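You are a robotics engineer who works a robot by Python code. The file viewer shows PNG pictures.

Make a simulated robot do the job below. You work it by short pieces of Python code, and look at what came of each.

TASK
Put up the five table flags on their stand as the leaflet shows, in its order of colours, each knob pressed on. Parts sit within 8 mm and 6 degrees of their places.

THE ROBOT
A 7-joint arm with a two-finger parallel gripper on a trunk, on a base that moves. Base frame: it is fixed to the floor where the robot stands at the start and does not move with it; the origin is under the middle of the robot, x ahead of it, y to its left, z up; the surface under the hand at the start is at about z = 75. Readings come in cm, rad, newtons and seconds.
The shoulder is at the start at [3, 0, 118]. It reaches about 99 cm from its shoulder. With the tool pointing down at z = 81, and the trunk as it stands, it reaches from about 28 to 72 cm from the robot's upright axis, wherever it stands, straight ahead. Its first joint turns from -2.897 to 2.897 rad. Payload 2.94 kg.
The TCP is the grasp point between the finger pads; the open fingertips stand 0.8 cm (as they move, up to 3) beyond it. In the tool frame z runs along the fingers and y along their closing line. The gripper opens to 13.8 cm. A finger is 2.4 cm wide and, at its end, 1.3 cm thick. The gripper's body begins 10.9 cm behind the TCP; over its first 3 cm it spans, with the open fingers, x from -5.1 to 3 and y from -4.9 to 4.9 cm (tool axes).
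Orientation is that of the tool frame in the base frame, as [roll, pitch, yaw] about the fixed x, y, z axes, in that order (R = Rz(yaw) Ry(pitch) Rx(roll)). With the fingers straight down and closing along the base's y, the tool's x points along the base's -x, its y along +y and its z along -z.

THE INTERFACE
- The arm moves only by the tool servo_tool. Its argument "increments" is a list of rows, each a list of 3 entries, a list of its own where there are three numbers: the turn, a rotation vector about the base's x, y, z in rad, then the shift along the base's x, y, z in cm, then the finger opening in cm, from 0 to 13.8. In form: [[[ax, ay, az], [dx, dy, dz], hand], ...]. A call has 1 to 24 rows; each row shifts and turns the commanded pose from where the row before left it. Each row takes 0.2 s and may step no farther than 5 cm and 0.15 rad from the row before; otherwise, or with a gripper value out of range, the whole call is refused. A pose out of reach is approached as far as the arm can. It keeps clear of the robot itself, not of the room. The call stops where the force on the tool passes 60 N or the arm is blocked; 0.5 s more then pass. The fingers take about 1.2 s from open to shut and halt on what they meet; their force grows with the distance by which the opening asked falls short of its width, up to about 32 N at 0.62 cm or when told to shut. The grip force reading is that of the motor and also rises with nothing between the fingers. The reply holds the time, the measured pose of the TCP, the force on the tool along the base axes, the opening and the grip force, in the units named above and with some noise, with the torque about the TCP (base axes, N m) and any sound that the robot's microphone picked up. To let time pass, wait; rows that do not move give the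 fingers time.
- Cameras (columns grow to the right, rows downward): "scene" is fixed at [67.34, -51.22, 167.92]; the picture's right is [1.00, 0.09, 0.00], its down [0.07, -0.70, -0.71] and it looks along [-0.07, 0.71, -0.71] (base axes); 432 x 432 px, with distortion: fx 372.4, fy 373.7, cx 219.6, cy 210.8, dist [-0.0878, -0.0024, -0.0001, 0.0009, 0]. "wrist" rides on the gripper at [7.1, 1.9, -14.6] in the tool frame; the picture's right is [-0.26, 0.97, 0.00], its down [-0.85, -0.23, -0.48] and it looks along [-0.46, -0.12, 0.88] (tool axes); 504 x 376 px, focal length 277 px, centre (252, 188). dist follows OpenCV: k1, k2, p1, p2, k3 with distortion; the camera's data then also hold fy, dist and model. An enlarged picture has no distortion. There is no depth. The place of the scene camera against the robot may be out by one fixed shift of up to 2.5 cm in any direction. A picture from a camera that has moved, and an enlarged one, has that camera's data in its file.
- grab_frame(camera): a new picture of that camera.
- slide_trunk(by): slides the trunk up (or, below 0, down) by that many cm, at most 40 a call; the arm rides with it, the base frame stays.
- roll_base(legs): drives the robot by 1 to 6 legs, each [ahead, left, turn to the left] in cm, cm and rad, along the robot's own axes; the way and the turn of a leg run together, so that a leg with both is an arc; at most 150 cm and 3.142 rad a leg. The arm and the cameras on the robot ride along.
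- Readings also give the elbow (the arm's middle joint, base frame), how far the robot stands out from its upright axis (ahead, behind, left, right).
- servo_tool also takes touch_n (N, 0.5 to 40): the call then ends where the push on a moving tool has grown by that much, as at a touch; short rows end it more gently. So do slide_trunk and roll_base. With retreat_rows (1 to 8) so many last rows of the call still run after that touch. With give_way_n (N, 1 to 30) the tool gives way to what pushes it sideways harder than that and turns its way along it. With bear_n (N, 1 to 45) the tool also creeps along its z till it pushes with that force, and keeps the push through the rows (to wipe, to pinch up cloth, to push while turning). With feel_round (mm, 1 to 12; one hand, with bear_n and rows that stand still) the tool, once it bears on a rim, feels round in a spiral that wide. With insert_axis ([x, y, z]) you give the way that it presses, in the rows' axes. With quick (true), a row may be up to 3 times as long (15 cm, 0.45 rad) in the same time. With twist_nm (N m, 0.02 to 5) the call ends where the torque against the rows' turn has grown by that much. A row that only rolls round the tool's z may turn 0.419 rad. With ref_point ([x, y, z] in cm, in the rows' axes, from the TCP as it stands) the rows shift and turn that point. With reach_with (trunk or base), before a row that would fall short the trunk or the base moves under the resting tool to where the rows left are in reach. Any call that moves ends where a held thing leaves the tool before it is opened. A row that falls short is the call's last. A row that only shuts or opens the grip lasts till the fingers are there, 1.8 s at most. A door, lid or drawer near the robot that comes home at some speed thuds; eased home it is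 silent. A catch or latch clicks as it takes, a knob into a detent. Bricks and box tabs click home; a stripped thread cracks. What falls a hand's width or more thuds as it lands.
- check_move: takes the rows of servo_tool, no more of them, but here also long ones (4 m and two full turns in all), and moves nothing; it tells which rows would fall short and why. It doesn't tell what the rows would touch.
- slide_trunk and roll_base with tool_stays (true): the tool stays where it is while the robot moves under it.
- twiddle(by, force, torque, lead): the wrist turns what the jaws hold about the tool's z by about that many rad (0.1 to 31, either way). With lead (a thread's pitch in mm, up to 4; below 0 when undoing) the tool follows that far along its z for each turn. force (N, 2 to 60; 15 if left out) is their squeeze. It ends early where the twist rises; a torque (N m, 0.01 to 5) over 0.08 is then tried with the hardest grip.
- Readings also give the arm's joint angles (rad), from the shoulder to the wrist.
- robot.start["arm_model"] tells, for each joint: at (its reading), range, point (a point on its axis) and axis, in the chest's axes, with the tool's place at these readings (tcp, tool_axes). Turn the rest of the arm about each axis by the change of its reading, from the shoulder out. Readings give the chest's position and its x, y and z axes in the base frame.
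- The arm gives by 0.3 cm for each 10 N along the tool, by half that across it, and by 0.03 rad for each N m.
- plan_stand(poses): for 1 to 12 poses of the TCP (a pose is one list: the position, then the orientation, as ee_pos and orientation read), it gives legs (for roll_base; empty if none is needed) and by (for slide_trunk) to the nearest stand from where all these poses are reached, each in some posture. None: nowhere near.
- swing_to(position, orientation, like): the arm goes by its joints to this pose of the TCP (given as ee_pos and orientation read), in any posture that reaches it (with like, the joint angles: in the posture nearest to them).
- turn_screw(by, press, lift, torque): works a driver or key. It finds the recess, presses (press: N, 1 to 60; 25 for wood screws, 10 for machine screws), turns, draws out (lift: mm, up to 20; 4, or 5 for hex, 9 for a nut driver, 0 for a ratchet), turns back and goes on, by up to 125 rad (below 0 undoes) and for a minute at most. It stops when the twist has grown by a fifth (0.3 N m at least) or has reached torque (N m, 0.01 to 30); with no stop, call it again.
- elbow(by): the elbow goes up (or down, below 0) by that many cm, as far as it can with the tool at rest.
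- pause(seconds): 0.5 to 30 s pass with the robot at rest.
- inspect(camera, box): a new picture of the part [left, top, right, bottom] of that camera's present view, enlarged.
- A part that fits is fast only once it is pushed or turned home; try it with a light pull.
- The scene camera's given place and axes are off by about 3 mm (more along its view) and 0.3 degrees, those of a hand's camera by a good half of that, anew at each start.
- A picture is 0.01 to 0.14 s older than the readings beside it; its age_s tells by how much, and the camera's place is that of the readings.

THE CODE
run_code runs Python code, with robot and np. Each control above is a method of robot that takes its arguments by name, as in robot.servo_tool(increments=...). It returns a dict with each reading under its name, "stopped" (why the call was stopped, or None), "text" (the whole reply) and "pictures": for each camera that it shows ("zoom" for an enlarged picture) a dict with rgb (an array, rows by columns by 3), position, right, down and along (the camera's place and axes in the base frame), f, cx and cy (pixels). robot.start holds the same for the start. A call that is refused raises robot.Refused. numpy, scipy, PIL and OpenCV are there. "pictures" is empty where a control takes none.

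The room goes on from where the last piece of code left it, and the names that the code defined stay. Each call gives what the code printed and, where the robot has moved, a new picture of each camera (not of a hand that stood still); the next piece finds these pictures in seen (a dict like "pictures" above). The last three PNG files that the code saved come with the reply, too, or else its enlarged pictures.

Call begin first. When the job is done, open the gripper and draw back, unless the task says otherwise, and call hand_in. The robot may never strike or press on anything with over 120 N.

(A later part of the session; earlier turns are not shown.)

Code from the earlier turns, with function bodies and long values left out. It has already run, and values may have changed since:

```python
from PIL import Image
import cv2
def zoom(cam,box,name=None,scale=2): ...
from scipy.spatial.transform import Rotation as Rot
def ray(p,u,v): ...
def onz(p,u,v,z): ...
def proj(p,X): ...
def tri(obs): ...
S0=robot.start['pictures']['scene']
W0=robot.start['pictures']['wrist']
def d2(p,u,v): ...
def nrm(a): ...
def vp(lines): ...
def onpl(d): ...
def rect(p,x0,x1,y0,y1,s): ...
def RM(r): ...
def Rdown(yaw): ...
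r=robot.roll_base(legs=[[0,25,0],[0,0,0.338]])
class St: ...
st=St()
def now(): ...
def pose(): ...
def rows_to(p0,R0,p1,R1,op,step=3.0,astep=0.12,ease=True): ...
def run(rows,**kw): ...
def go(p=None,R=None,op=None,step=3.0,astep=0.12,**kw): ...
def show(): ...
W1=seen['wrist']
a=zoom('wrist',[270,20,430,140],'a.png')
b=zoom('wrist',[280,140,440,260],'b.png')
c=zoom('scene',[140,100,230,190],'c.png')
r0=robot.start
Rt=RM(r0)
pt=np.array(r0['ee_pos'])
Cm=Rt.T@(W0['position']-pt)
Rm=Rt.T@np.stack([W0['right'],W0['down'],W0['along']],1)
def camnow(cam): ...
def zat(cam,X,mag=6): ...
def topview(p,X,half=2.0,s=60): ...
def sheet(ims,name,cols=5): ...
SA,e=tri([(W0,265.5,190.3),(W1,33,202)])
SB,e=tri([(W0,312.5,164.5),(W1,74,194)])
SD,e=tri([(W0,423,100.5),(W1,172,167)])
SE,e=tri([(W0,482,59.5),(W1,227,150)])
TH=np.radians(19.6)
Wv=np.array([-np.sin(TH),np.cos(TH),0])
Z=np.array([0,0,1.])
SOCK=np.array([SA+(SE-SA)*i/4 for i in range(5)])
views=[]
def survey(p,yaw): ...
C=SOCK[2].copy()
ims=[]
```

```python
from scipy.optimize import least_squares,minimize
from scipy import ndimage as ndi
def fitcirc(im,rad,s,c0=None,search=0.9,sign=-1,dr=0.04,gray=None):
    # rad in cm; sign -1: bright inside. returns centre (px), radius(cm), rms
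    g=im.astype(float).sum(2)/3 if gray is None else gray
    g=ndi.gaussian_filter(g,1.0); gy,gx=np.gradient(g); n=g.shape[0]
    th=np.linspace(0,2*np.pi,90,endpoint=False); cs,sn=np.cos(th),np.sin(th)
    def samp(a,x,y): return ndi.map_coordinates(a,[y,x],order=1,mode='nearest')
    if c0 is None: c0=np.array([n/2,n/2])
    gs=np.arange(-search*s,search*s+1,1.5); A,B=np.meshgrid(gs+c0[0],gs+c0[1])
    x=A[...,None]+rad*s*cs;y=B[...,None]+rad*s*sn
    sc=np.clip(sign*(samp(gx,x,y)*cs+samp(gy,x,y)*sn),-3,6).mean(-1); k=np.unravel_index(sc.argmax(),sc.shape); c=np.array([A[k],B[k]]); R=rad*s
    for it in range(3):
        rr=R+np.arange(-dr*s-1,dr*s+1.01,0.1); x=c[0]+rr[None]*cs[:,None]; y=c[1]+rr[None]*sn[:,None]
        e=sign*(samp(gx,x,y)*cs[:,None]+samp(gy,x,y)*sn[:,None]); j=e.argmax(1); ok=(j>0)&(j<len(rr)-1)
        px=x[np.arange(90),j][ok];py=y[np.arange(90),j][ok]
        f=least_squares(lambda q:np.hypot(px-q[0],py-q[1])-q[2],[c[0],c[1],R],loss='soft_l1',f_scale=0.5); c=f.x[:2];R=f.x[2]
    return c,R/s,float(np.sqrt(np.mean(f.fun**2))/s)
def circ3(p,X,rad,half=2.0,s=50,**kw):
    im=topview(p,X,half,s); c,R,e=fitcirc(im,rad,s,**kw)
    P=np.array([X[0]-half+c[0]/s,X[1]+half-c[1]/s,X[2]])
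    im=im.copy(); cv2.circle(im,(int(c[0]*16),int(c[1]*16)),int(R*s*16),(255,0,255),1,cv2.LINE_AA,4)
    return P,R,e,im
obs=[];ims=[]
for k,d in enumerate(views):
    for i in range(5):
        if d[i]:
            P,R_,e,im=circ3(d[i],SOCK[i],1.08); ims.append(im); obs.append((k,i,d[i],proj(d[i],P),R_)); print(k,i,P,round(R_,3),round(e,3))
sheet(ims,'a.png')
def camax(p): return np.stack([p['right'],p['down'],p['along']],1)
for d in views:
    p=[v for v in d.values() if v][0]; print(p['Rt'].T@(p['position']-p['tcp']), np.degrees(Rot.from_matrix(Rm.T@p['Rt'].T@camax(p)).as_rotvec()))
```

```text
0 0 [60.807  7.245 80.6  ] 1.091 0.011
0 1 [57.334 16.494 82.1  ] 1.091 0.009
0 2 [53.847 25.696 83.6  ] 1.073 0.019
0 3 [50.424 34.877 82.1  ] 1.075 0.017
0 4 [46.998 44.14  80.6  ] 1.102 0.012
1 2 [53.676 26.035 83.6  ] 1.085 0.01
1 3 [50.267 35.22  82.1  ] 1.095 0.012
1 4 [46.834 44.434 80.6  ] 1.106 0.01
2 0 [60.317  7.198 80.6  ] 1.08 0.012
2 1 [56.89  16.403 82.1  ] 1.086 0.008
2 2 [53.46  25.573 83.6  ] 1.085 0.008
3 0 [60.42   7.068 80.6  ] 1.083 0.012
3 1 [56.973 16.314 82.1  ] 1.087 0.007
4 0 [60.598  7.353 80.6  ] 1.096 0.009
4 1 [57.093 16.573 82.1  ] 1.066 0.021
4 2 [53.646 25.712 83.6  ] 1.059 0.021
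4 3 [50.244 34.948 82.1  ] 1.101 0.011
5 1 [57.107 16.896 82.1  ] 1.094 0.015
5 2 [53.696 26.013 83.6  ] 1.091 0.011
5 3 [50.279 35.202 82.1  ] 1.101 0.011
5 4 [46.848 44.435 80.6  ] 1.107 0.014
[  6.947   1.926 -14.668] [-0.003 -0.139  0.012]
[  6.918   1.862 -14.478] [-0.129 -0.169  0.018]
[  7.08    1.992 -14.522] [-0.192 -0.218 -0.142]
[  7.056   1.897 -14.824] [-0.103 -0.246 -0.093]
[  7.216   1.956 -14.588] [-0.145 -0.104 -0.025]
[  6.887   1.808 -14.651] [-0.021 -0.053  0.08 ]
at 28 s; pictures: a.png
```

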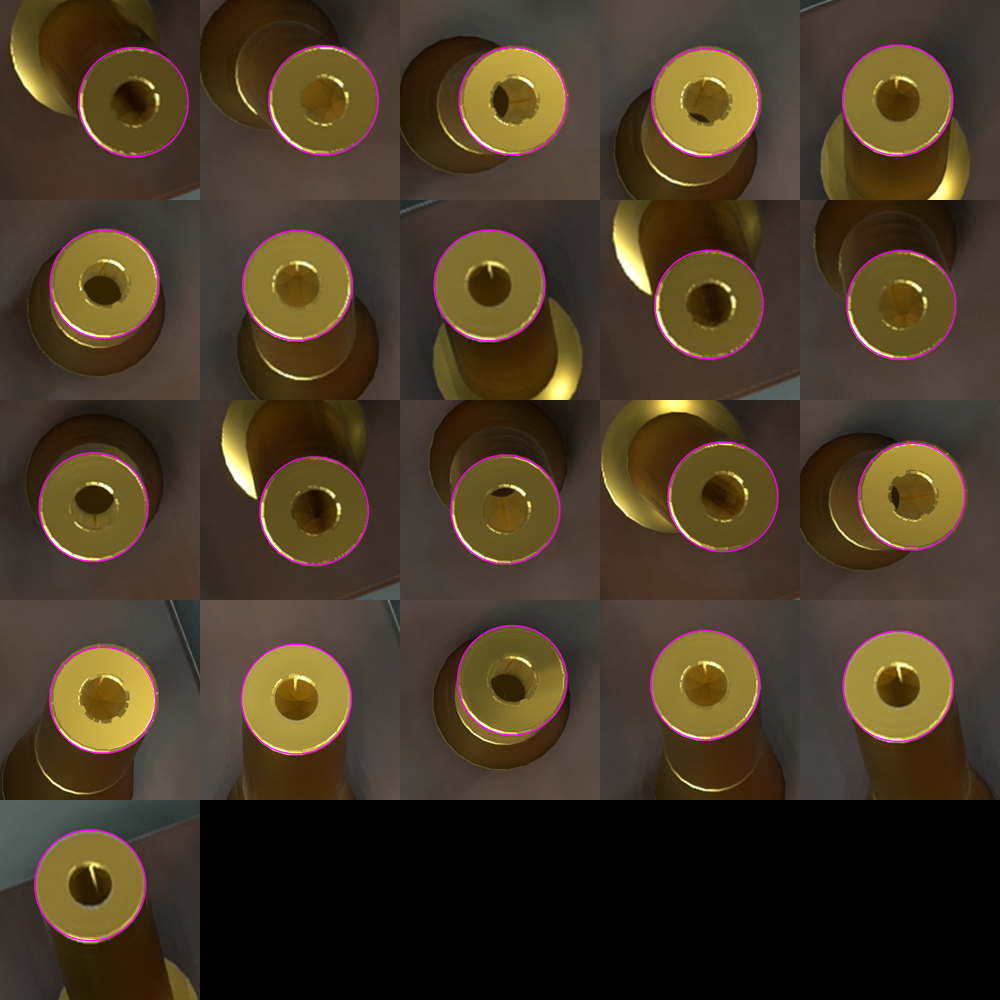

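```python
def corr(p,x,src='cam'):
    q=dict(p)
    if src=='cam': A=camax(p); o=np.array(p['position'],float)
    else: A=p['Rt']@Rm; o=p['tcp']+p['Rt']@Cm
    q['position']=o+A@x[:3]; A=A@Rot.from_rotvec(x[3:6]).as_matrix()
    q['right'],q['down'],q['along']=A.T; return q
def ba(src):
    def f(x):
        S=x[6:].reshape(5,3); res=[]
        for k,i,p,uv,_ in obs:
            q=corr(p,x,src); res+=list((proj(q,S[i])-uv)/p['f']*np.linalg.norm(S[i]-q['position']))
        return np.r_[res,x[:3]/0.2*0.02,x[3:6]/0.004*0.02]
    s=least_squares(f,np.r_[np.zeros(6),SOCK.ravel()]); print(src,'rms',np.sqrt(np.mean(s.fun[:-6]**2)),s.x[:3],np.degrees(s.x[3:6])); print(s.x[6:].reshape(5,3)); print(s.fun[:-6].reshape(-1,2).T); return s.x
xc=ba('cam'); xt=ba('tcp')
print(np.linalg.norm(np.diff(xc[6:].reshape(5,3)[:,:2],axis=0),axis=1))
```

```text
cam rms 0.0475298931731322 [ 0.103 -0.166  0.069] [ 0.119 -0.131  0.443]
[[60.295  7.462 80.729]
 [56.945 16.643 82.208]
 [53.578 25.807 83.529]
 [50.244 34.988 82.097]
 [46.913 44.289 80.447]]
[[ 0.03   0.019  0.022  0.028 -0.016 -0.05  -0.04  -0.077  0.05   0.037  0.017 -0.061 -0.073 -0.026 -0.01   0.003 -0.046  0.019  0.07   0.081  0.035]
 [-0.047 -0.036 -0.054 -0.039 -0.035 -0.019 -0.     0.023  0.075  0.052 -0.002 -0.069 -0.091  0.058  0.099  0.051  0.048 -0.045 -0.008  0.038  0.001]]
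tcp rms 0.03754385199603734 [-0.216 -0.126 -0.121] [-0.048  0.227 -0.127]
[[60.48   7.552 81.071]
 [57.055 16.605 82.364]
 [53.59  25.737 83.697]
 [50.142 34.876 82.348]
 [46.659 44.151 80.686]]
[[ 0.004 -0.007  0.006  0.013 -0.018 -0.017 -0.039 -0.069  0.058  0.061  0.067 -0.014 -0.006  0.032 -0.008 -0.018 -0.069  0.007  0.025  0.023 -0.011]
 [-0.055 -0.063 -0.052 -0.023 -0.066  0.009 -0.    -0.002  0.037  0.043  0.032  0.014 -0.024  0.005  0.015 -0.017 -0.017  0.023  0.039  0.095  0.032]]
[9.773 9.763 9.768 9.88 ]
at 28 s; pictures: none, as the robot has not moved
```

```python
go(np.array([56,14,100.]),Rdown(TH+np.radians(70)),op=3.0); now(); show()
fa=zat('scene',pose()[0]+Z*3,4); wa=zoom('wrist',[152,113,352,263])
go(op=0.8); now(); show()
fb=zat('scene',pose()[0]+Z*3,4); wb=zoom('wrist',[152,113,352,263])
def mark(p,pts,scale=2,col=(255,0,0),r=3):
    im=cv2.resize(p['rgb'],None,fx=scale,fy=scale,interpolation=cv2.INTER_CUBIC)
    for X in pts:
        u,v=(proj(p,X)+0.5)*scale-0.5; cv2.circle(im,(int(u*16),int(v*16)),r*16,col,1,cv2.LINE_AA,4)
    return im
p,R=pose(); pts=[p+R[:,2]*k for k in range(-3,4)]
sheet([mark(fa,pts),mark(fb,pts)],'a.png'); sheet([mark(wa,pts,1.5),mark(wb,pts,1.5)],'b.png')
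```

```text
t 29.3 p [ 55.89  14.11 100.26] rpy° [-0.034 -0.229 89.702] F [-0.7, -0.4, 1.2] M [0.0, -0.01, 0.02] op 3.01 ff 0.0 q [0.681, 0.635, 0.173, 1.566, -0.12, 0.951, -1.698] 
t 30.4 p [ 55.89  14.11 100.26] rpy° [-0.034 -0.229 89.702] F [0.4, 0.5, -0.2] M [0.01, 0.01, -0.01] op 0.77 ff 0.0 q [0.681, 0.635, 0.173, 1.566, -0.12, 0.951, -1.698]
at 30 s; pictures: scene, wrist, a.png, b.png
```

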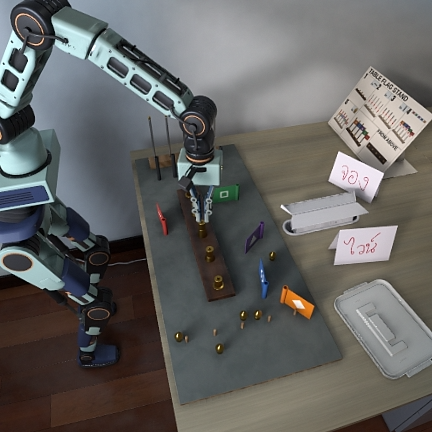

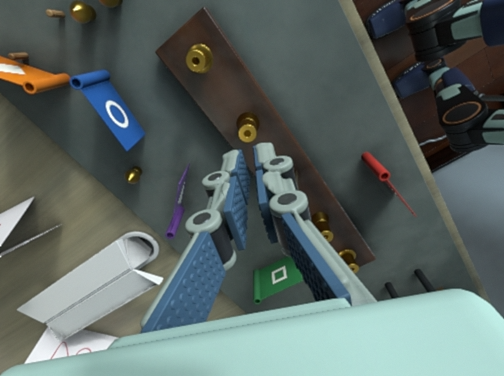

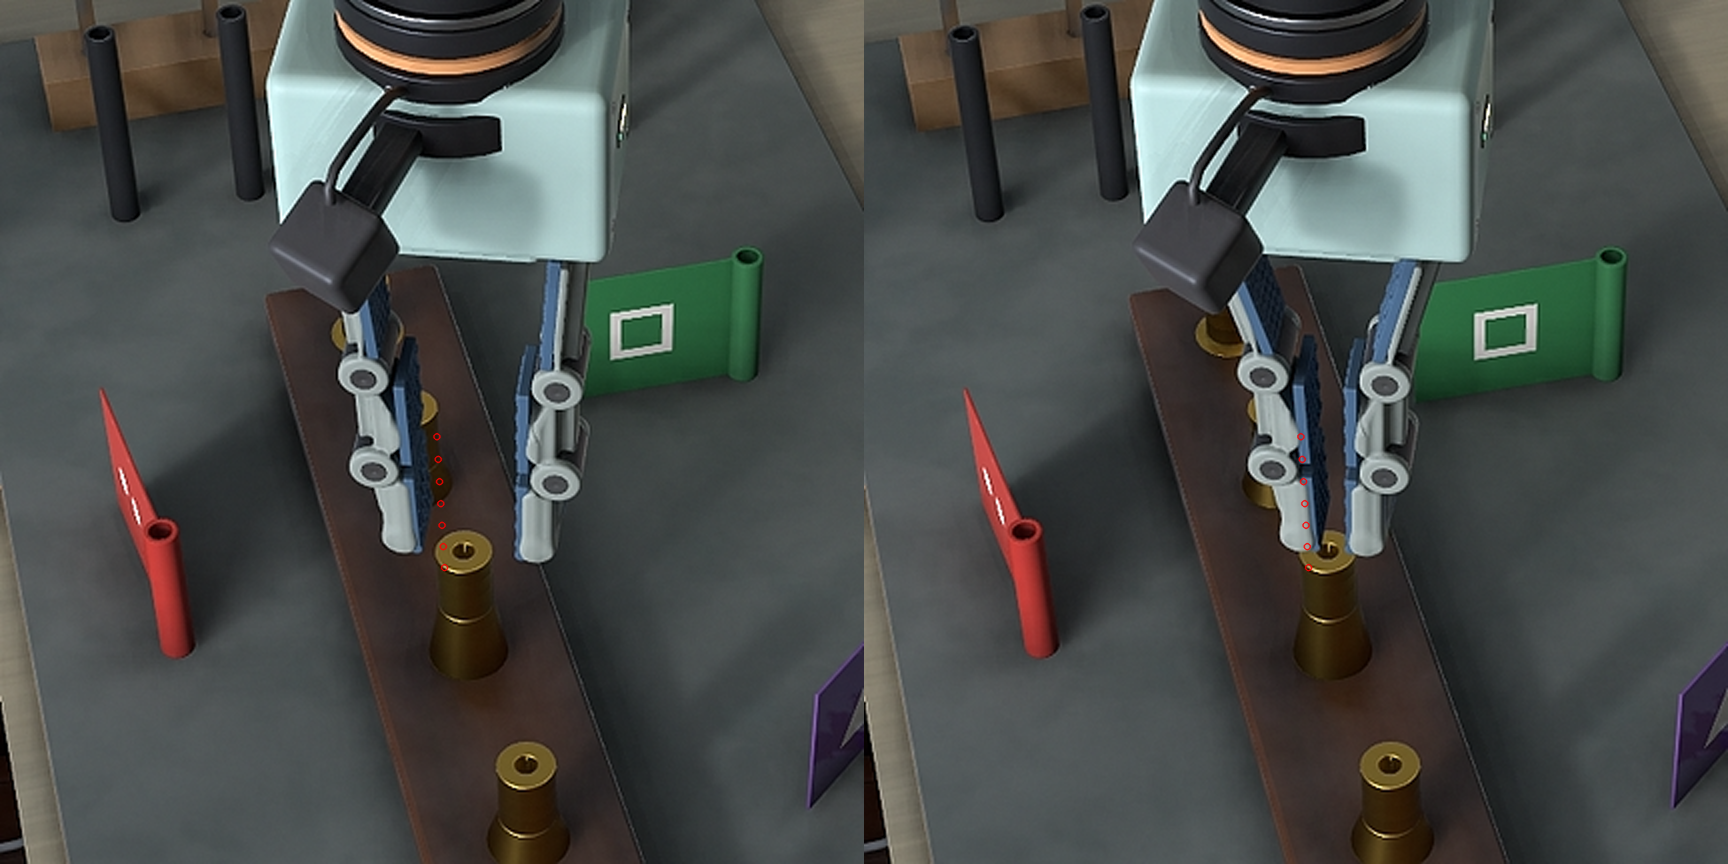

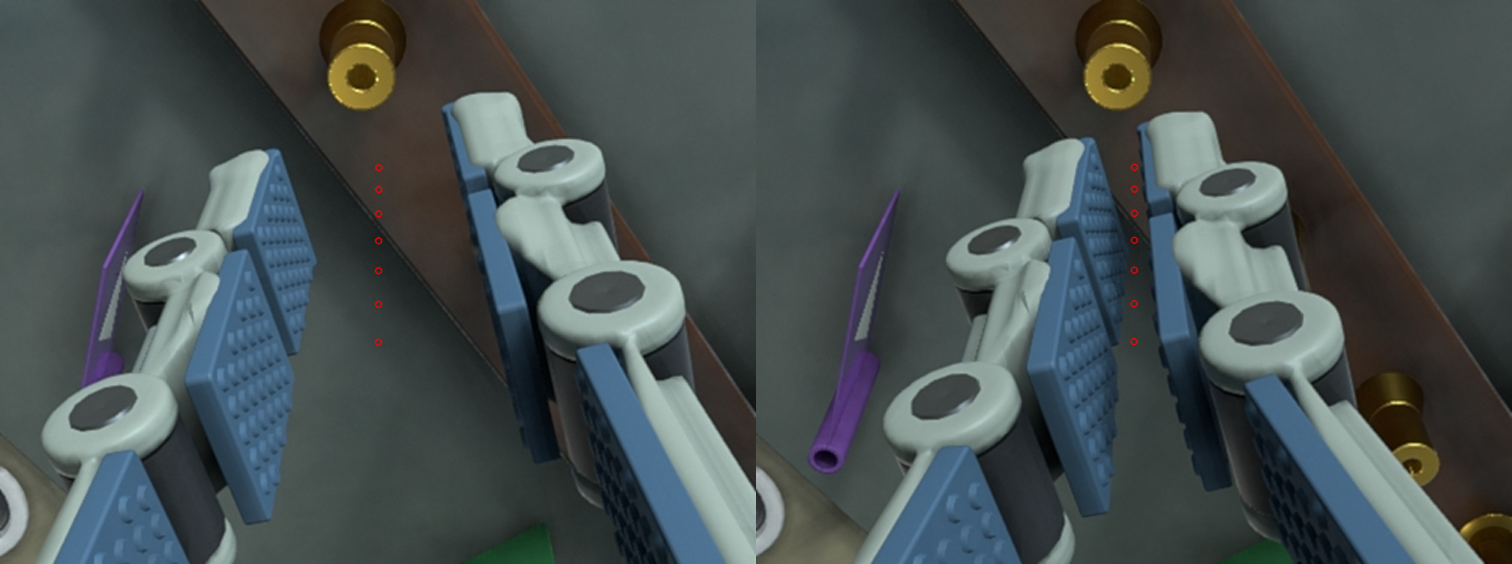

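```python
SOCK=(xc[6:]+xt[6:]).reshape(5,3)/2
POLE=np.array([[31.0,61.3,99]])+np.arange(5)[:,None]*np.array([(53.3-31.0)/4,(70.2-61.3)/4,0])
SLV=np.array([[34.0,53.6,87.3]])+np.arange(5)[:,None]*np.array([(56.3-34)/4,(62-53.6)/4,0])
go(np.array([54,25,109.]),Rdown(TH),op=13.8)
v2=[]
def survey2(p,yaw):
    go(p,Rdown(TH+np.radians(yaw))); now(); show()
    d={('p',i):zat('wrist',POLE[i],4) for i in range(5)}; d.update({('s',i):zat('wrist',SLV[i],6) for i in range(5)})
    d.update({('h',i):zat('wrist',POLE[i]-Z*20,4) for i in range(5)})
    d.update({('k',i):zat('wrist',SOCK[i],6) for i in range(5)})
    v2.append(d); return d
survey2(np.array([43,57,109.]),0)
survey2(np.array([43,60,109.]),85)
survey2(np.array([45,58,109.]),-85)
ims=[];bl=np.zeros((200,200,3),np.uint8)
for d in v2:
    for i in range(5): ims.append(topview(d['p',i],POLE[i],2,50) if d['p',i] else bl)
for d in v2:
    for i in range(5): ims.append(topview(d['s',i],SLV[i],2,50) if d['s',i] else bl)
sheet(ims,'a.png')
```

```text
t 36.3 p [ 42.99  57.1  109.01] rpy° [ 0.023  0.172 19.858] F [-0.1, 0.6, -0.1] M [-0.04, 0.0, -0.01] op 13.79 ff 0.1 q [-0.251, 0.436, 0.096, 1.609, -0.044, 1.101, 0.351] 
t 39.6 p [ 42.93  59.97 109.23] rpy° [ -0.023   0.286 104.37 ] F [-0.3, 0.6, 0.2] M [0.01, 0.02, 0.0] op 13.79 ff 0.1 q [-0.089, 0.504, 0.387, 1.538, -0.208, 1.141, -0.965] 
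t 46.0 p [ 44.97  57.94 108.92] rpy° [ -0.091  -0.172 -65.122] F [0.4, -0.5, 1.2] M [-0.01, 0.02, 0.01] op 13.79 ff 0.0 q [-0.469, 0.499, -0.216, 1.527, 0.11, 1.131, 1.705]
at 46 s; pictures: scene, wrist, a.png
```

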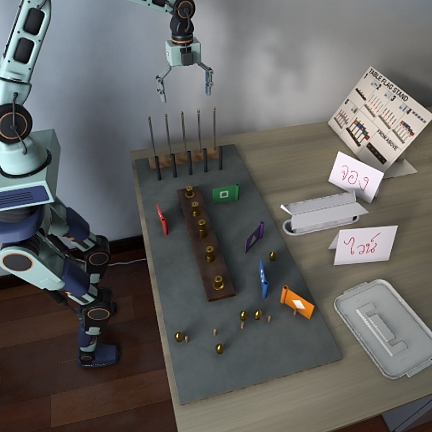

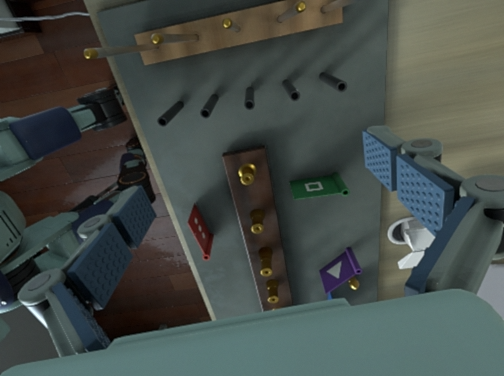

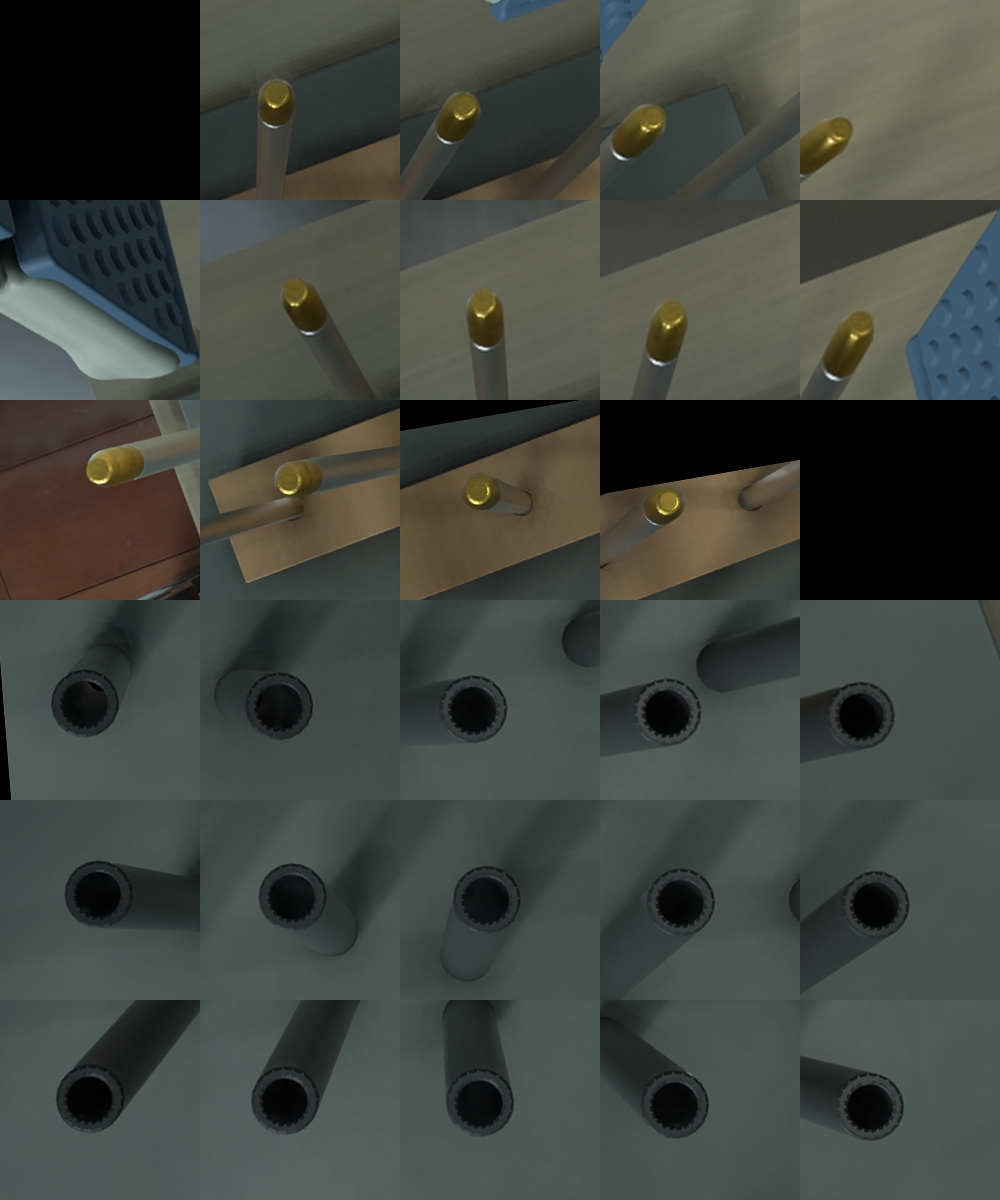

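```python
def tv2uv(p,X,px,py,half=2,s=50): return proj(p,np.array([X[0]-half+px/s,X[1]+half-py/s,X[2]]))
O=[(k,('k',i),p,uv) for k,i,p,uv,_ in obs]
pt_={0:{1:(277,94),2:(463,105),3:(652,118),4:(841,129)},1:{1:(295,291),2:(484,302),3:(672,312),4:(861,322)},2:{0:(98,471),1:(289,480),2:(479,492),3:(668,502)}}
for k in pt_:
    for i,(x,y) in pt_[k].items(): O.append((6+k,('p',i),v2[k]['p',i],tv2uv(v2[k]['p',i],POLE[i],x%200,y%200)))
sl_={0:[(85,703),(280,705),(474,708),(668,712),(862,715)],1:[(98,893),(293,897),(487,899),(681,902),(877,904)],2:[(90,1098),(285,1100),(480,1101),(675,1104),(871,1107)]}
for k in sl_:
    for i,(x,y) in enumerate(sl_[k]): O.append((6+k,('s',i),v2[k]['s',i],tv2uv(v2[k]['s',i],SLV[i],x%200,y%200)))
for i in (2,3,4):
    P,R_,e,im=circ3(v2[2]['k',i],SOCK[i],1.09); O.append((8,('k',i),v2[2]['k',i],proj(v2[2]['k',i],P))); print(P,R_,e)
# scene
OS=[];ims=[]
for i in range(5):
    p=zat('scene',SOCK[i]); X=onz(p,*proj(p,SOCK[i]+np.array([0.9,0,0])),SOCK[i][2])
    P,R_,e,im=circ3(p,X,1.09,half=3,s=33,search=1.8,dr=0.08); ims.append(im); OS.append((('k',i),p,proj(p,P))); print(P,R_,e)
sheet(ims,'a.png')
for i,(x,y) in enumerate([(162,549),(319,524),(474,499),(625,475),(774,452)]): OS.append((('s',i),c,np.array([(x+.5)/2-.5,(y+.5)/2-.5])))
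for i,(x,y) in enumerate([(90,159),(250,137),(407,116),(561,95),(713,74)]): OS.append((('p',i),c,np.array([(x+.5)/2-.5,(y+.5)/2-.5])))
keys=[(t,i) for t in 'kps' for i in range(5)]
def mid(p):
    q=dict(p); A=camax(p); B=p['Rt']@Rm; A=Rot.from_matrix(np.stack([A,B])).mean().as_matrix()
    q['position']=(np.array(p['position'])+p['tcp']+p['Rt']@Cm)/2; q['right'],q['down'],q['along']=A.T; return q
OM=[(k,key,mid(p),uv) for k,key,p,uv in O]
def f(x):
    S=dict(zip(keys,x[12:57].reshape(15,3))); D=x[57:].reshape(9,6); res=[]
    for k,key,p,uv in OM:
        q=corr(p,x[:6]+D[k]); res+=list((proj(q,S[key])-uv)/p['f']*np.linalg.norm(S[key]-q['position'])/0.015)
    for key,p,uv in OS:
        q=corr(p,x[6:12]); res+=list((proj(q,S[key])-uv)/p['f']*np.linalg.norm(S[key]-q['position'])/0.03)
    return np.r_[res,x[:3]/0.2,x[3:6]/0.004,x[6:9]/1.5,x[9:12]/0.005,(D[:,:3]/0.06).ravel(),(D[:,3:]/0.001).ravel()]
s=least_squares(f,np.r_[np.zeros(12),SOCK.ravel(),POLE.ravel(),SLV.ravel(),np.zeros(54)]); x=s.x
print('rms',np.sqrt(np.mean(s.fun**2))); print(x[:3],np.degrees(x[3:6]),x[6:9],np.degrees(x[9:12])); print(x[12:57].reshape(15,3)); print(x[57:].reshape(9,6)*[1,1,1,57,57,57])
XW=x[:6].copy(); XS=x[6:12].copy(); PT=x[12:57].reshape(3,5,3).copy()
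print(s.fun[2*len(OM):2*len(OM)+30].reshape(-1,2).T*0.03)
```

```text
[53.527 25.603 83.613] 1.074629118168433 0.021730047695722635
[50.088 34.775 82.223] 1.0850091665360437 0.014579323862239136
[46.674 43.815 80.567] 1.0986049834730007 0.007080644662226013
[61.303  8.963 80.9  ] 1.1161639431420645 0.013179068897054032
[57.825 18.268 82.286] 1.1188140391528032 0.014725112668246672
[54.316 27.651 83.613] 1.121694193692677 0.014870859025848676
[51.374 34.051 82.223] 1.094912943168197 0.04184794286386071
[48.383 42.901 80.567] 1.1070269632747434 0.04349645605866306
rms 3.1307636417473255
[-0.016  0.239 -0.208] [ 0.053  0.045 -0.31 ] [ 1.457 10.988  9.868] [ 5.801 -1.64   0.597]
[[ 60.184   8.08   82.67 ]
 [ 56.89   16.77   83.893]
 [ 53.6    25.586  84.768]
 [ 50.238  34.531  82.989]
 [ 46.827  43.569  81.405]
 [ 31.186  61.533 100.003]
 [ 36.466  63.549  99.997]
 [ 41.719  65.541  99.999]
 [ 46.976  67.541 100.007]
 [ 52.234  69.531 100.035]
 [ 34.178  53.62   89.051]
 [ 39.47   55.628  89.061]
 [ 44.747  57.65   89.081]
 [ 50.012  59.644  89.12 ]
 [ 55.29   61.646  89.153]]
[[-0.079 -0.175  0.246  0.057 -0.038 -0.1  ]
 [ 0.006 -0.304  0.118  0.223 -0.031  0.006]
 [ 0.054  0.024  0.023 -0.008 -0.035  0.105]
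 [-0.079 -0.078 -0.123  0.015 -0.036  0.004]
 [ 0.195 -0.057  0.169 -0.046 -0.034 -0.23 ]
 [ 0.08  -0.035  0.25   0.113 -0.012  0.002]
 [ 0.016  0.384 -0.243 -0.083  0.002  0.079]
 [-0.052  0.101 -0.272  0.069  0.047  0.023]
 [-0.143  0.161 -0.188 -0.336  0.139  0.091]]
[[ 0.063 -0.004  0.038  0.012 -0.274 -0.005  0.038  0.05   0.101  0.155  0.038  0.006 -0.043 -0.066 -0.107]
 [-0.018  0.092  0.565 -0.503 -0.215 -0.054 -0.035 -0.018 -0.027 -0.058  0.015  0.047  0.057  0.07   0.081]]
at 46 s; pictures: a.png
```

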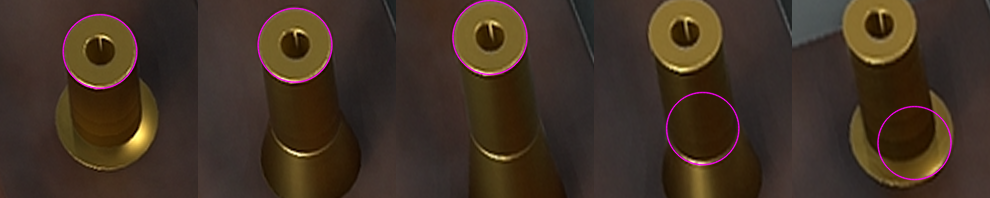

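```python
ims=[]
for i in range(5):
    p=OS[i][1]; X=SOCK[i]+np.array([0.8,1.4+0.3*i,0])
    P,R_,e,im=circ3(p,X,1.11,half=3,s=33,search=0.8,dr=0.08); ims.append(im); OS[i]=(('k',i),p,proj(p,P)); print(P,R_,e)
sheet(ims,'a.png')
s=least_squares(f,np.r_[np.zeros(12),SOCK.ravel(),POLE.ravel(),SLV.ravel(),np.zeros(54)]); x=s.x
print('rms',np.sqrt(np.mean(s.fun**2))); print(x[:3],np.degrees(x[3:6]),x[6:9],np.degrees(x[9:12])); print(x[12:57].reshape(15,3)); print(x[57:].reshape(9,6)*[1,1,1,57,57,57])
XW=x[:6].copy(); XS=x[6:12].copy(); PT=x[12:57].reshape(3,5,3).copy()
print(s.fun[2*len(OM):2*len(OM)+30].reshape(-1,2).T*0.03)
for k in range(3): print(np.linalg.norm(np.diff(PT[k,:,:2],axis=0),axis=1))
```

```text
[61.304  8.963 80.9  ] 1.1163203737340612 0.013608544149280815
[57.826 18.268 82.286] 1.120138881925515 0.014781878655792686
[54.317 27.654 83.613] 1.1246558268031257 0.015756832943362057
[50.836 36.938 82.223] 1.1259643324331254 0.017378570208010098
[47.313 46.48  80.567] 1.13197551974334 0.02138478240932413
rms 0.5033127571742705
[-0.047 -0.238 -0.149] [-0.149  0.104 -0.037] [-1.072  1.275  0.162] [-0.007  0.033 -0.115]
[[60.47   7.446 80.806]
 [57.017 16.611 82.213]
 [53.564 25.768 83.625]
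 [50.125 34.937 82.234]
 [46.685 44.113 80.834]
 [30.37  61.879 97.85 ]
 [35.997 64.01  97.835]
 [41.597 66.114 97.833]
 [47.203 68.222 97.851]
 [52.816 70.339 97.877]
 [33.565 53.51  86.381]
 [39.178 55.618 86.381]
 [44.782 57.742 86.384]
 [50.38  59.839 86.403]
 [55.999 61.946 86.411]]
[[ 0.011 -0.056  0.014  0.037 -0.009  0.032]
 [ 0.001 -0.004 -0.005 -0.    -0.005  0.009]
 [ 0.017  0.013 -0.009 -0.01   0.031 -0.023]
 [-0.026 -0.023 -0.021  0.009 -0.006 -0.01 ]
 [-0.026  0.042  0.034 -0.018 -0.014 -0.017]
 [ 0.011  0.018 -0.077 -0.029  0.019 -0.009]
 [ 0.026  0.073 -0.027  0.001  0.021  0.047]
 [ 0.008 -0.04   0.028  0.005 -0.01  -0.04 ]
 [-0.025 -0.044  0.048 -0.004 -0.02   0.007]]
[[-0.002 -0.007  0.002  0.009  0.003  0.016  0.01  -0.025 -0.013  0.006 -0.009  0.004 -0.006  0.006  0.006]
 [-0.01  -0.007  0.009  0.015 -0.003 -0.018 -0.001  0.02   0.019 -0.002 -0.004  0.012  0.004 -0.011 -0.023]]
[9.794 9.787 9.792 9.8  ]
[6.017 5.982 5.99  5.999]
[5.996 5.993 5.978 6.002]
at 46 s; pictures: a.png
```

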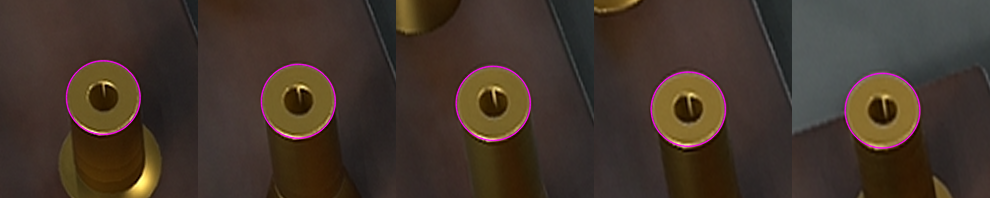

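```python
SOCK,POLE,SLV=PT[0].copy(),PT[1].copy(),PT[2].copy()
d=SOCK[4]-SOCK[0]; TH=np.arctan2(d[1],d[0])-np.pi/2; print(np.degrees(TH))
U=np.array([np.cos(TH),np.sin(TH),0]); Wv=np.array([-np.sin(TH),np.cos(TH),0])
def fix(p):
    if p.get('fixed'): return p
    q=corr(p,XS) if np.linalg.norm(np.array(p['position'])-S0['position'])<0.01 else corr(mid(p) if 'Rt' in p else p,XW)
    q['fixed']=True; return q
SC=fix(S0)
_zat=zat
def camnow(cam):
    if cam=='scene': return SC
    p,R=pose(); A=R@Rm
    return corr(dict(position=p+R@Cm,right=A[:,0],down=A[:,1],along=A[:,2],f=276.8,cx=252.,cy=188.),XW)
def zat(cam,X,mag=6):
    p=_zat(cam,X,mag); return fix(p) if p else None
FB=fix(fb); wb['tcp'],wb['Rt']=fb['tcp'],fb['Rt']; WB=fix(wb); p,R=fb['tcp'],fb['Rt']
pts=[p+R@np.array([1.2,y,k]) for k in range(-5,4) for y in(-0.4,0.4)]+[p+R@np.array([0,0,k]) for k in range(-5,4)]
a1=mark(FB,pts,3,r=2)[450:950,450:950]; a2=mark(WB,pts,2,r=2)[:,200:800]
sheet([a1,a2],'a.png')
cc=fix(c)
for i,(x,y) in enumerate([(193,764),(341,739),(488,713),(631,689),(774,665)]):
    o,dd=ray(cc,(x+.5)/2-.5,(y+.5)/2-.5); t=((SLV[i]-o)[:2]@dd[:2])/(dd[:2]@dd[:2]); print('sleeve foot',o+t*dd, SLV[i])
for i,(x,y) in [(1,(296,550)),(2,(438,526)),(3,(579,503)),(4,(717,481))]:
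    o,dd=ray(cc,(x+.5)/2-.5,(y+.5)/2-.5); t=((POLE[i]-o)[:2]@dd[:2])/(dd[:2]@dd[:2]); print('rack top',o+t*dd,POLE[i])
```

```text
20.603846545998184
sleeve foot [33.531 53.5   75.783] [33.565 53.51  86.381]
sleeve foot [39.13  55.606 75.786] [39.178 55.618 86.381]
sleeve foot [44.78  57.742 75.84 ] [44.782 57.742 86.384]
sleeve foot [50.362 59.836 75.839] [50.38  59.839 86.403]
sleeve foot [56.032 61.949 75.849] [55.999 61.946 86.411]
rack top [35.966 64.001 78.718] [35.997 64.01  97.835]
rack top [41.568 66.108 78.797] [41.597 66.114 97.833]
rack top [47.212 68.223 78.839] [47.203 68.222 97.851]
rack top [52.816 70.339 78.844] [52.816 70.339 97.877]
at 46 s; pictures: a.png
```

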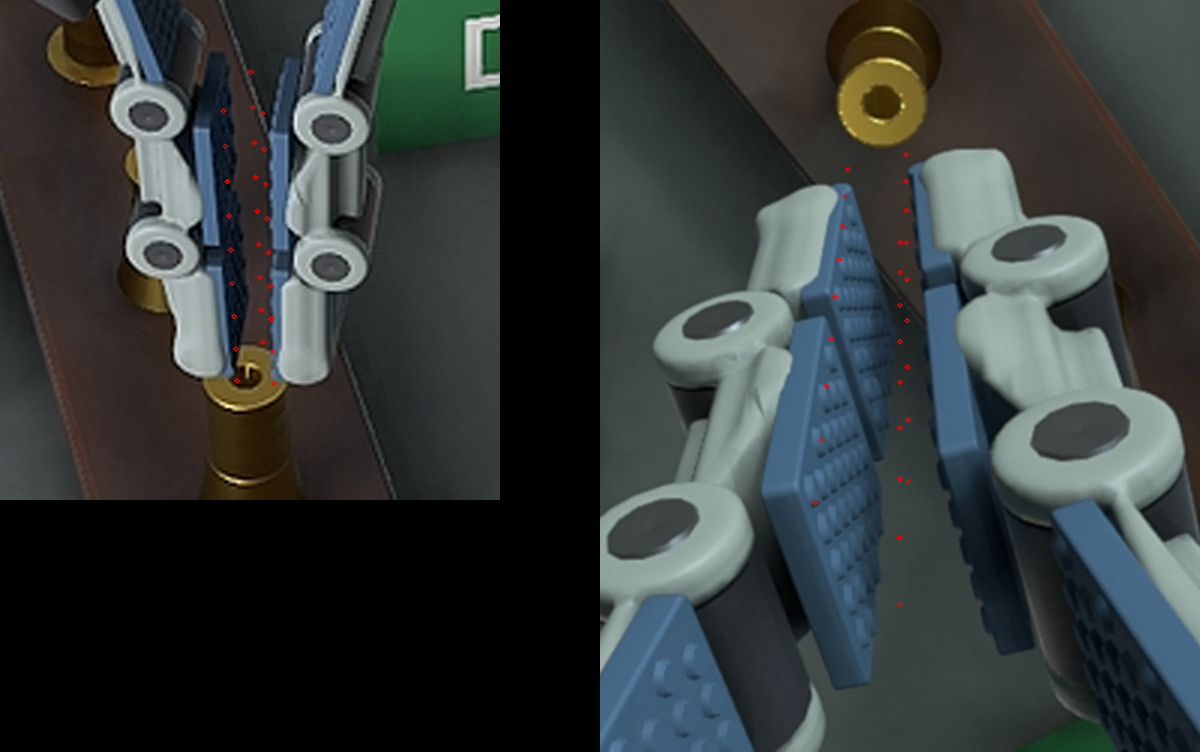

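```python
def bestpose():
    # mean of the TCP reading and the pose that follows from the wrist camera's data
    now(); p,R=pose(); w=robot.grab_frame(camera='wrist')['pictures']['wrist']; w['tcp'],w['Rt']=p,R; m=mid(w)
    R2=camax(m)@Rm.T; return m['position']-R2@Cm,R2
def step(dp=(0,0,0),rv=(0,0,0),op=None,n=1,**kw):
    if op is not None: st.op=op
    return run([[[float(a)/n for a in rv],[float(a)/n for a in dp],float(st.op)]]*n,**kw)
def goto(p,R,op=None,tol=0.06,atol=0.003,it=3,stp=3.0):
    go(p,R,op,step=stp)
    if st.r['stopped']: return
    for k in range(it):
        q,Q=bestpose(); dp=p-q; rv=Rot.from_matrix(R@Q.T).as_rotvec()
        if np.linalg.norm(dp)<tol and np.linalg.norm(rv)<atol: break
        if np.linalg.norm(dp)>2: print('far off',dp); break
        step(dp,rv)
    else: q,Q=bestpose(); dp=p-q; rv=Rot.from_matrix(R@Q.T).as_rotvec()
    print('goto err',dp,np.degrees(rv),'it',k)
def sideview(p,A,d,z0,z1,half=1.5,s=40):
    # plane through the axis A+t*d, facing the camera; rows from t=z1 (top) to z0
    e=nrm(np.cross(A-p['position'],d)); ts=np.arange(z1,z0,-1/s); xs=np.arange(-half,half+1e-6,1/s); X,T=np.meshgrid(xs,ts)
    P=A+T[...,None]*d+X[...,None]*e; uv=proj(p,P.reshape(-1,3)).reshape(X.shape+(2,)).astype(np.float32)
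    return cv2.remap(p['rgb'],uv[...,0],uv[...,1],cv2.INTER_CUBIC),e,ts,xs
R0=Rdown(TH)
go(np.array([POLE[0][0],POLE[0][1],107]),R0,op=3.5)
goto(POLE[0]+Z*4.5,R0); show()
w=zat('wrist',POLE[0]+Z*2,3); sc=zat('scene',POLE[0]+Z*2,6); p,R=pose()
pts=[p+R[:,2]*k for k in range(0,6)]
sheet([mark(w,pts,1.5),mark(sc,pts,1.5)],'a.png')
```

```text
goto err [ 0.054 -0.028 -0.053] [ 0.19  -0.234 -0.109] it 2
t 53.5 p [ 30.33  61.87 102.43] rpy° [-0.034  0.344 20.718] F [0.2, 0.6, -1.0] M [0.01, 0.0, -0.03] op 3.47 ff 0.0 q [-0.485, 0.391, 0.113, 1.899, -0.054, 0.859, 0.6]
at 54 s; pictures: scene, wrist, a.png
```

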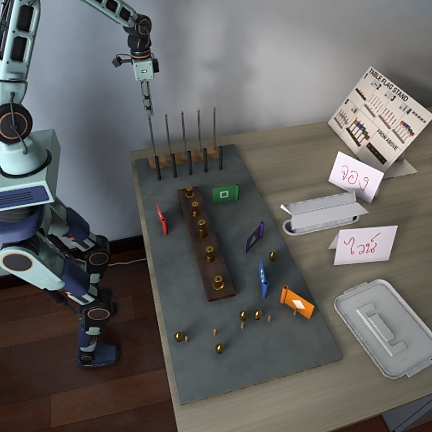

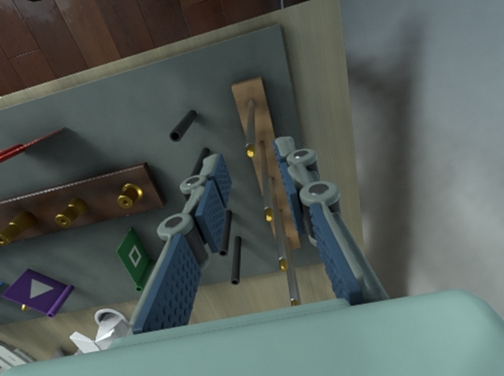

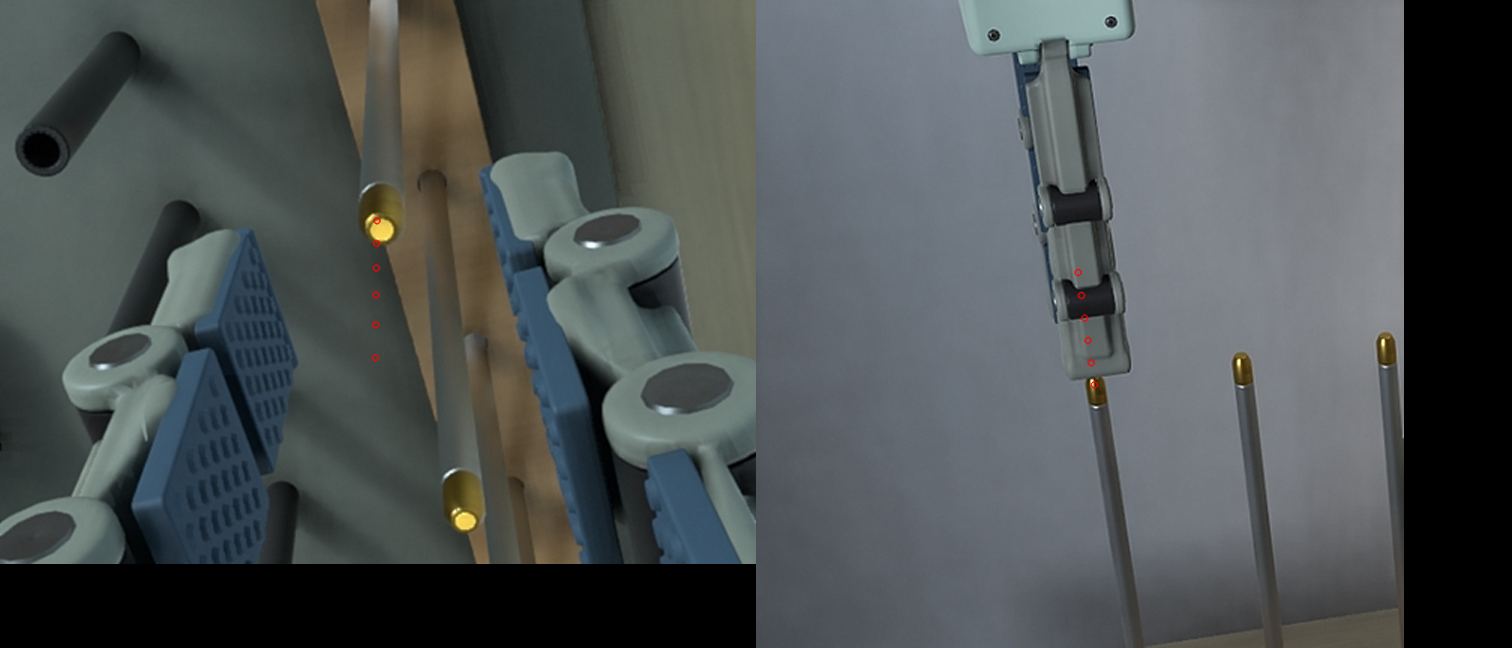

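```python
goto(POLE[0]-Z*6.5,R0,stp=1.5); show()
step(op=1.6); show()
w1=zat('wrist',POLE[0]-Z*8,2)
step(op=0); now(); show()
w=zat('wrist',POLE[0]-Z*8,2); sc=zat('scene',POLE[0]-Z*8,4); p,R=pose()
pts=[p+R[:,2]*k for k in range(-6,12,2)]
sheet([mark(w1,pts,1.5),mark(w,pts,1.5)],'a.png'); sheet([mark(sc,pts,1.5)],'b.png')
```

```text
goto err [-0.048  0.047 -0.021] [ 0.163  0.283 -0.027] it 2
t 59.1 p [30.44 61.93 91.33] rpy° [-0.206 -0.229 20.66 ] F [-0.3, 0.1, 0.5] M [-0.03, -0.01, 0.01] op 3.47 ff 0.1 q [-0.513, 0.599, 0.082, 1.957, -0.091, 0.59, 0.632] 
t 59.7 p [30.44 61.93 91.33] rpy° [-0.206 -0.229 20.66 ] F [-0.6, 0.2, -0.3] M [0.04, 0.03, -0.01] op 1.55 ff 0.3 q [-0.513, 0.599, 0.082, 1.957, -0.091, 0.59, 0.632] 
t 60.9 p [30.44 61.93 91.32] rpy° [-0.206 -0.229 20.66 ] F [-0.4, 0.3, 0.0] M [0.01, 0.0, -0.01] op 0.79 ff 31.6 q [-0.513, 0.599, 0.082, 1.957, -0.091, 0.59, 0.632]
at 61 s; pictures: scene, wrist, a.png, b.png
```

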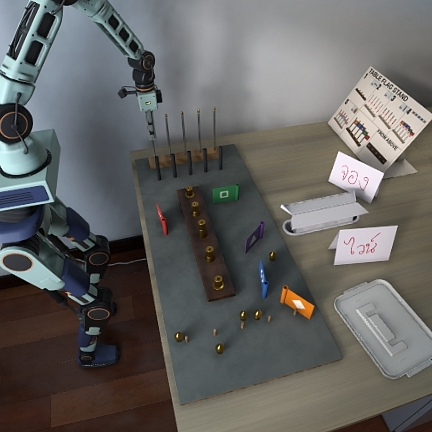

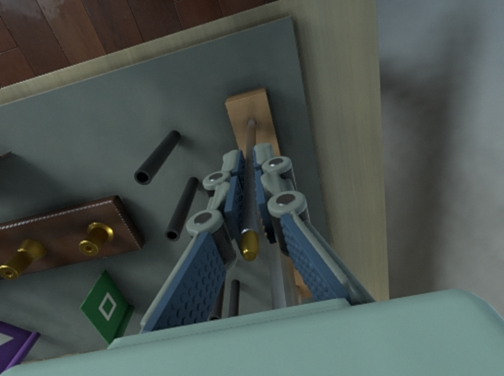

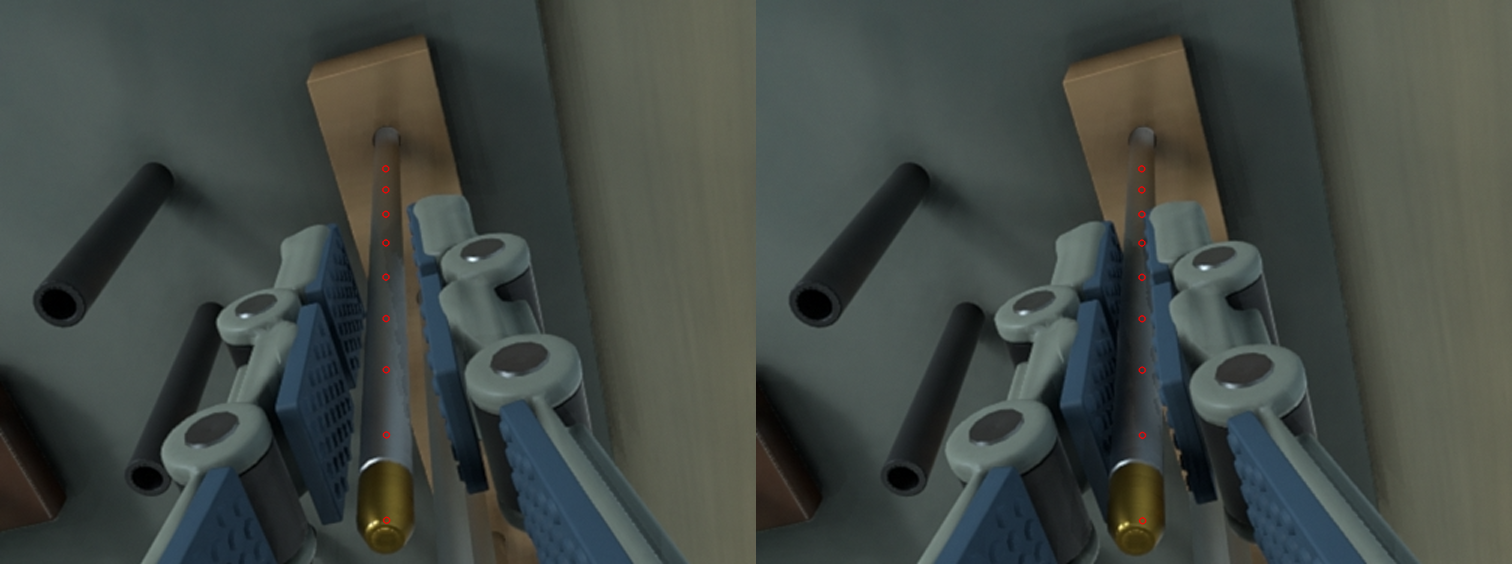

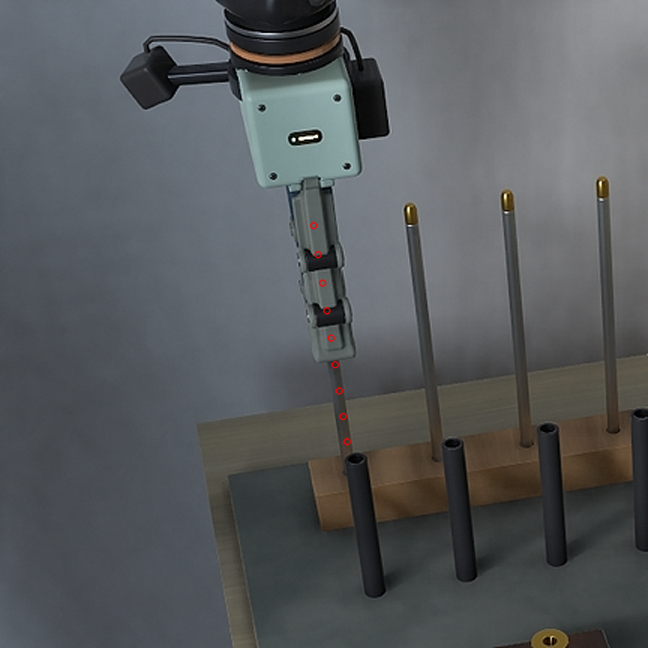

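```python
step((0,0,3.6),n=6,touch_n=10); show()
if not st.r['stopped']:
    step((0,0,11),n=5); now(); show()
p,R=pose()
sc=zat('scene',p-Z*10,6); w=zat('wrist',p-Z*10,4)
pts=[p+R[:,2]*k for k in range(10,18,1)]
sheet([mark(w,pts,1.5),mark(sc,pts,2)],'a.png')
```

```text
t 62.8 p [30.31 61.96 94.95] rpy° [-0.206 -0.229 20.66 ] F [0.6, -0.4, 0.2] M [-0.02, -0.03, 0.0] op 0.79 ff 31.8 q [-0.508, 0.522, 0.091, 1.953, -0.08, 0.67, 0.625] 
t 64.7 p [ 30.38  61.96 105.9 ] rpy° [-0.206 -0.229 20.66 ] F [-0.4, -0.7, -0.4] M [0.0, -0.02, -0.01] op 0.79 ff 31.6 q [-0.489, 0.332, 0.108, 1.866, -0.049, 0.946, 0.597]
at 65 s; pictures: scene, wrist, a.png
```

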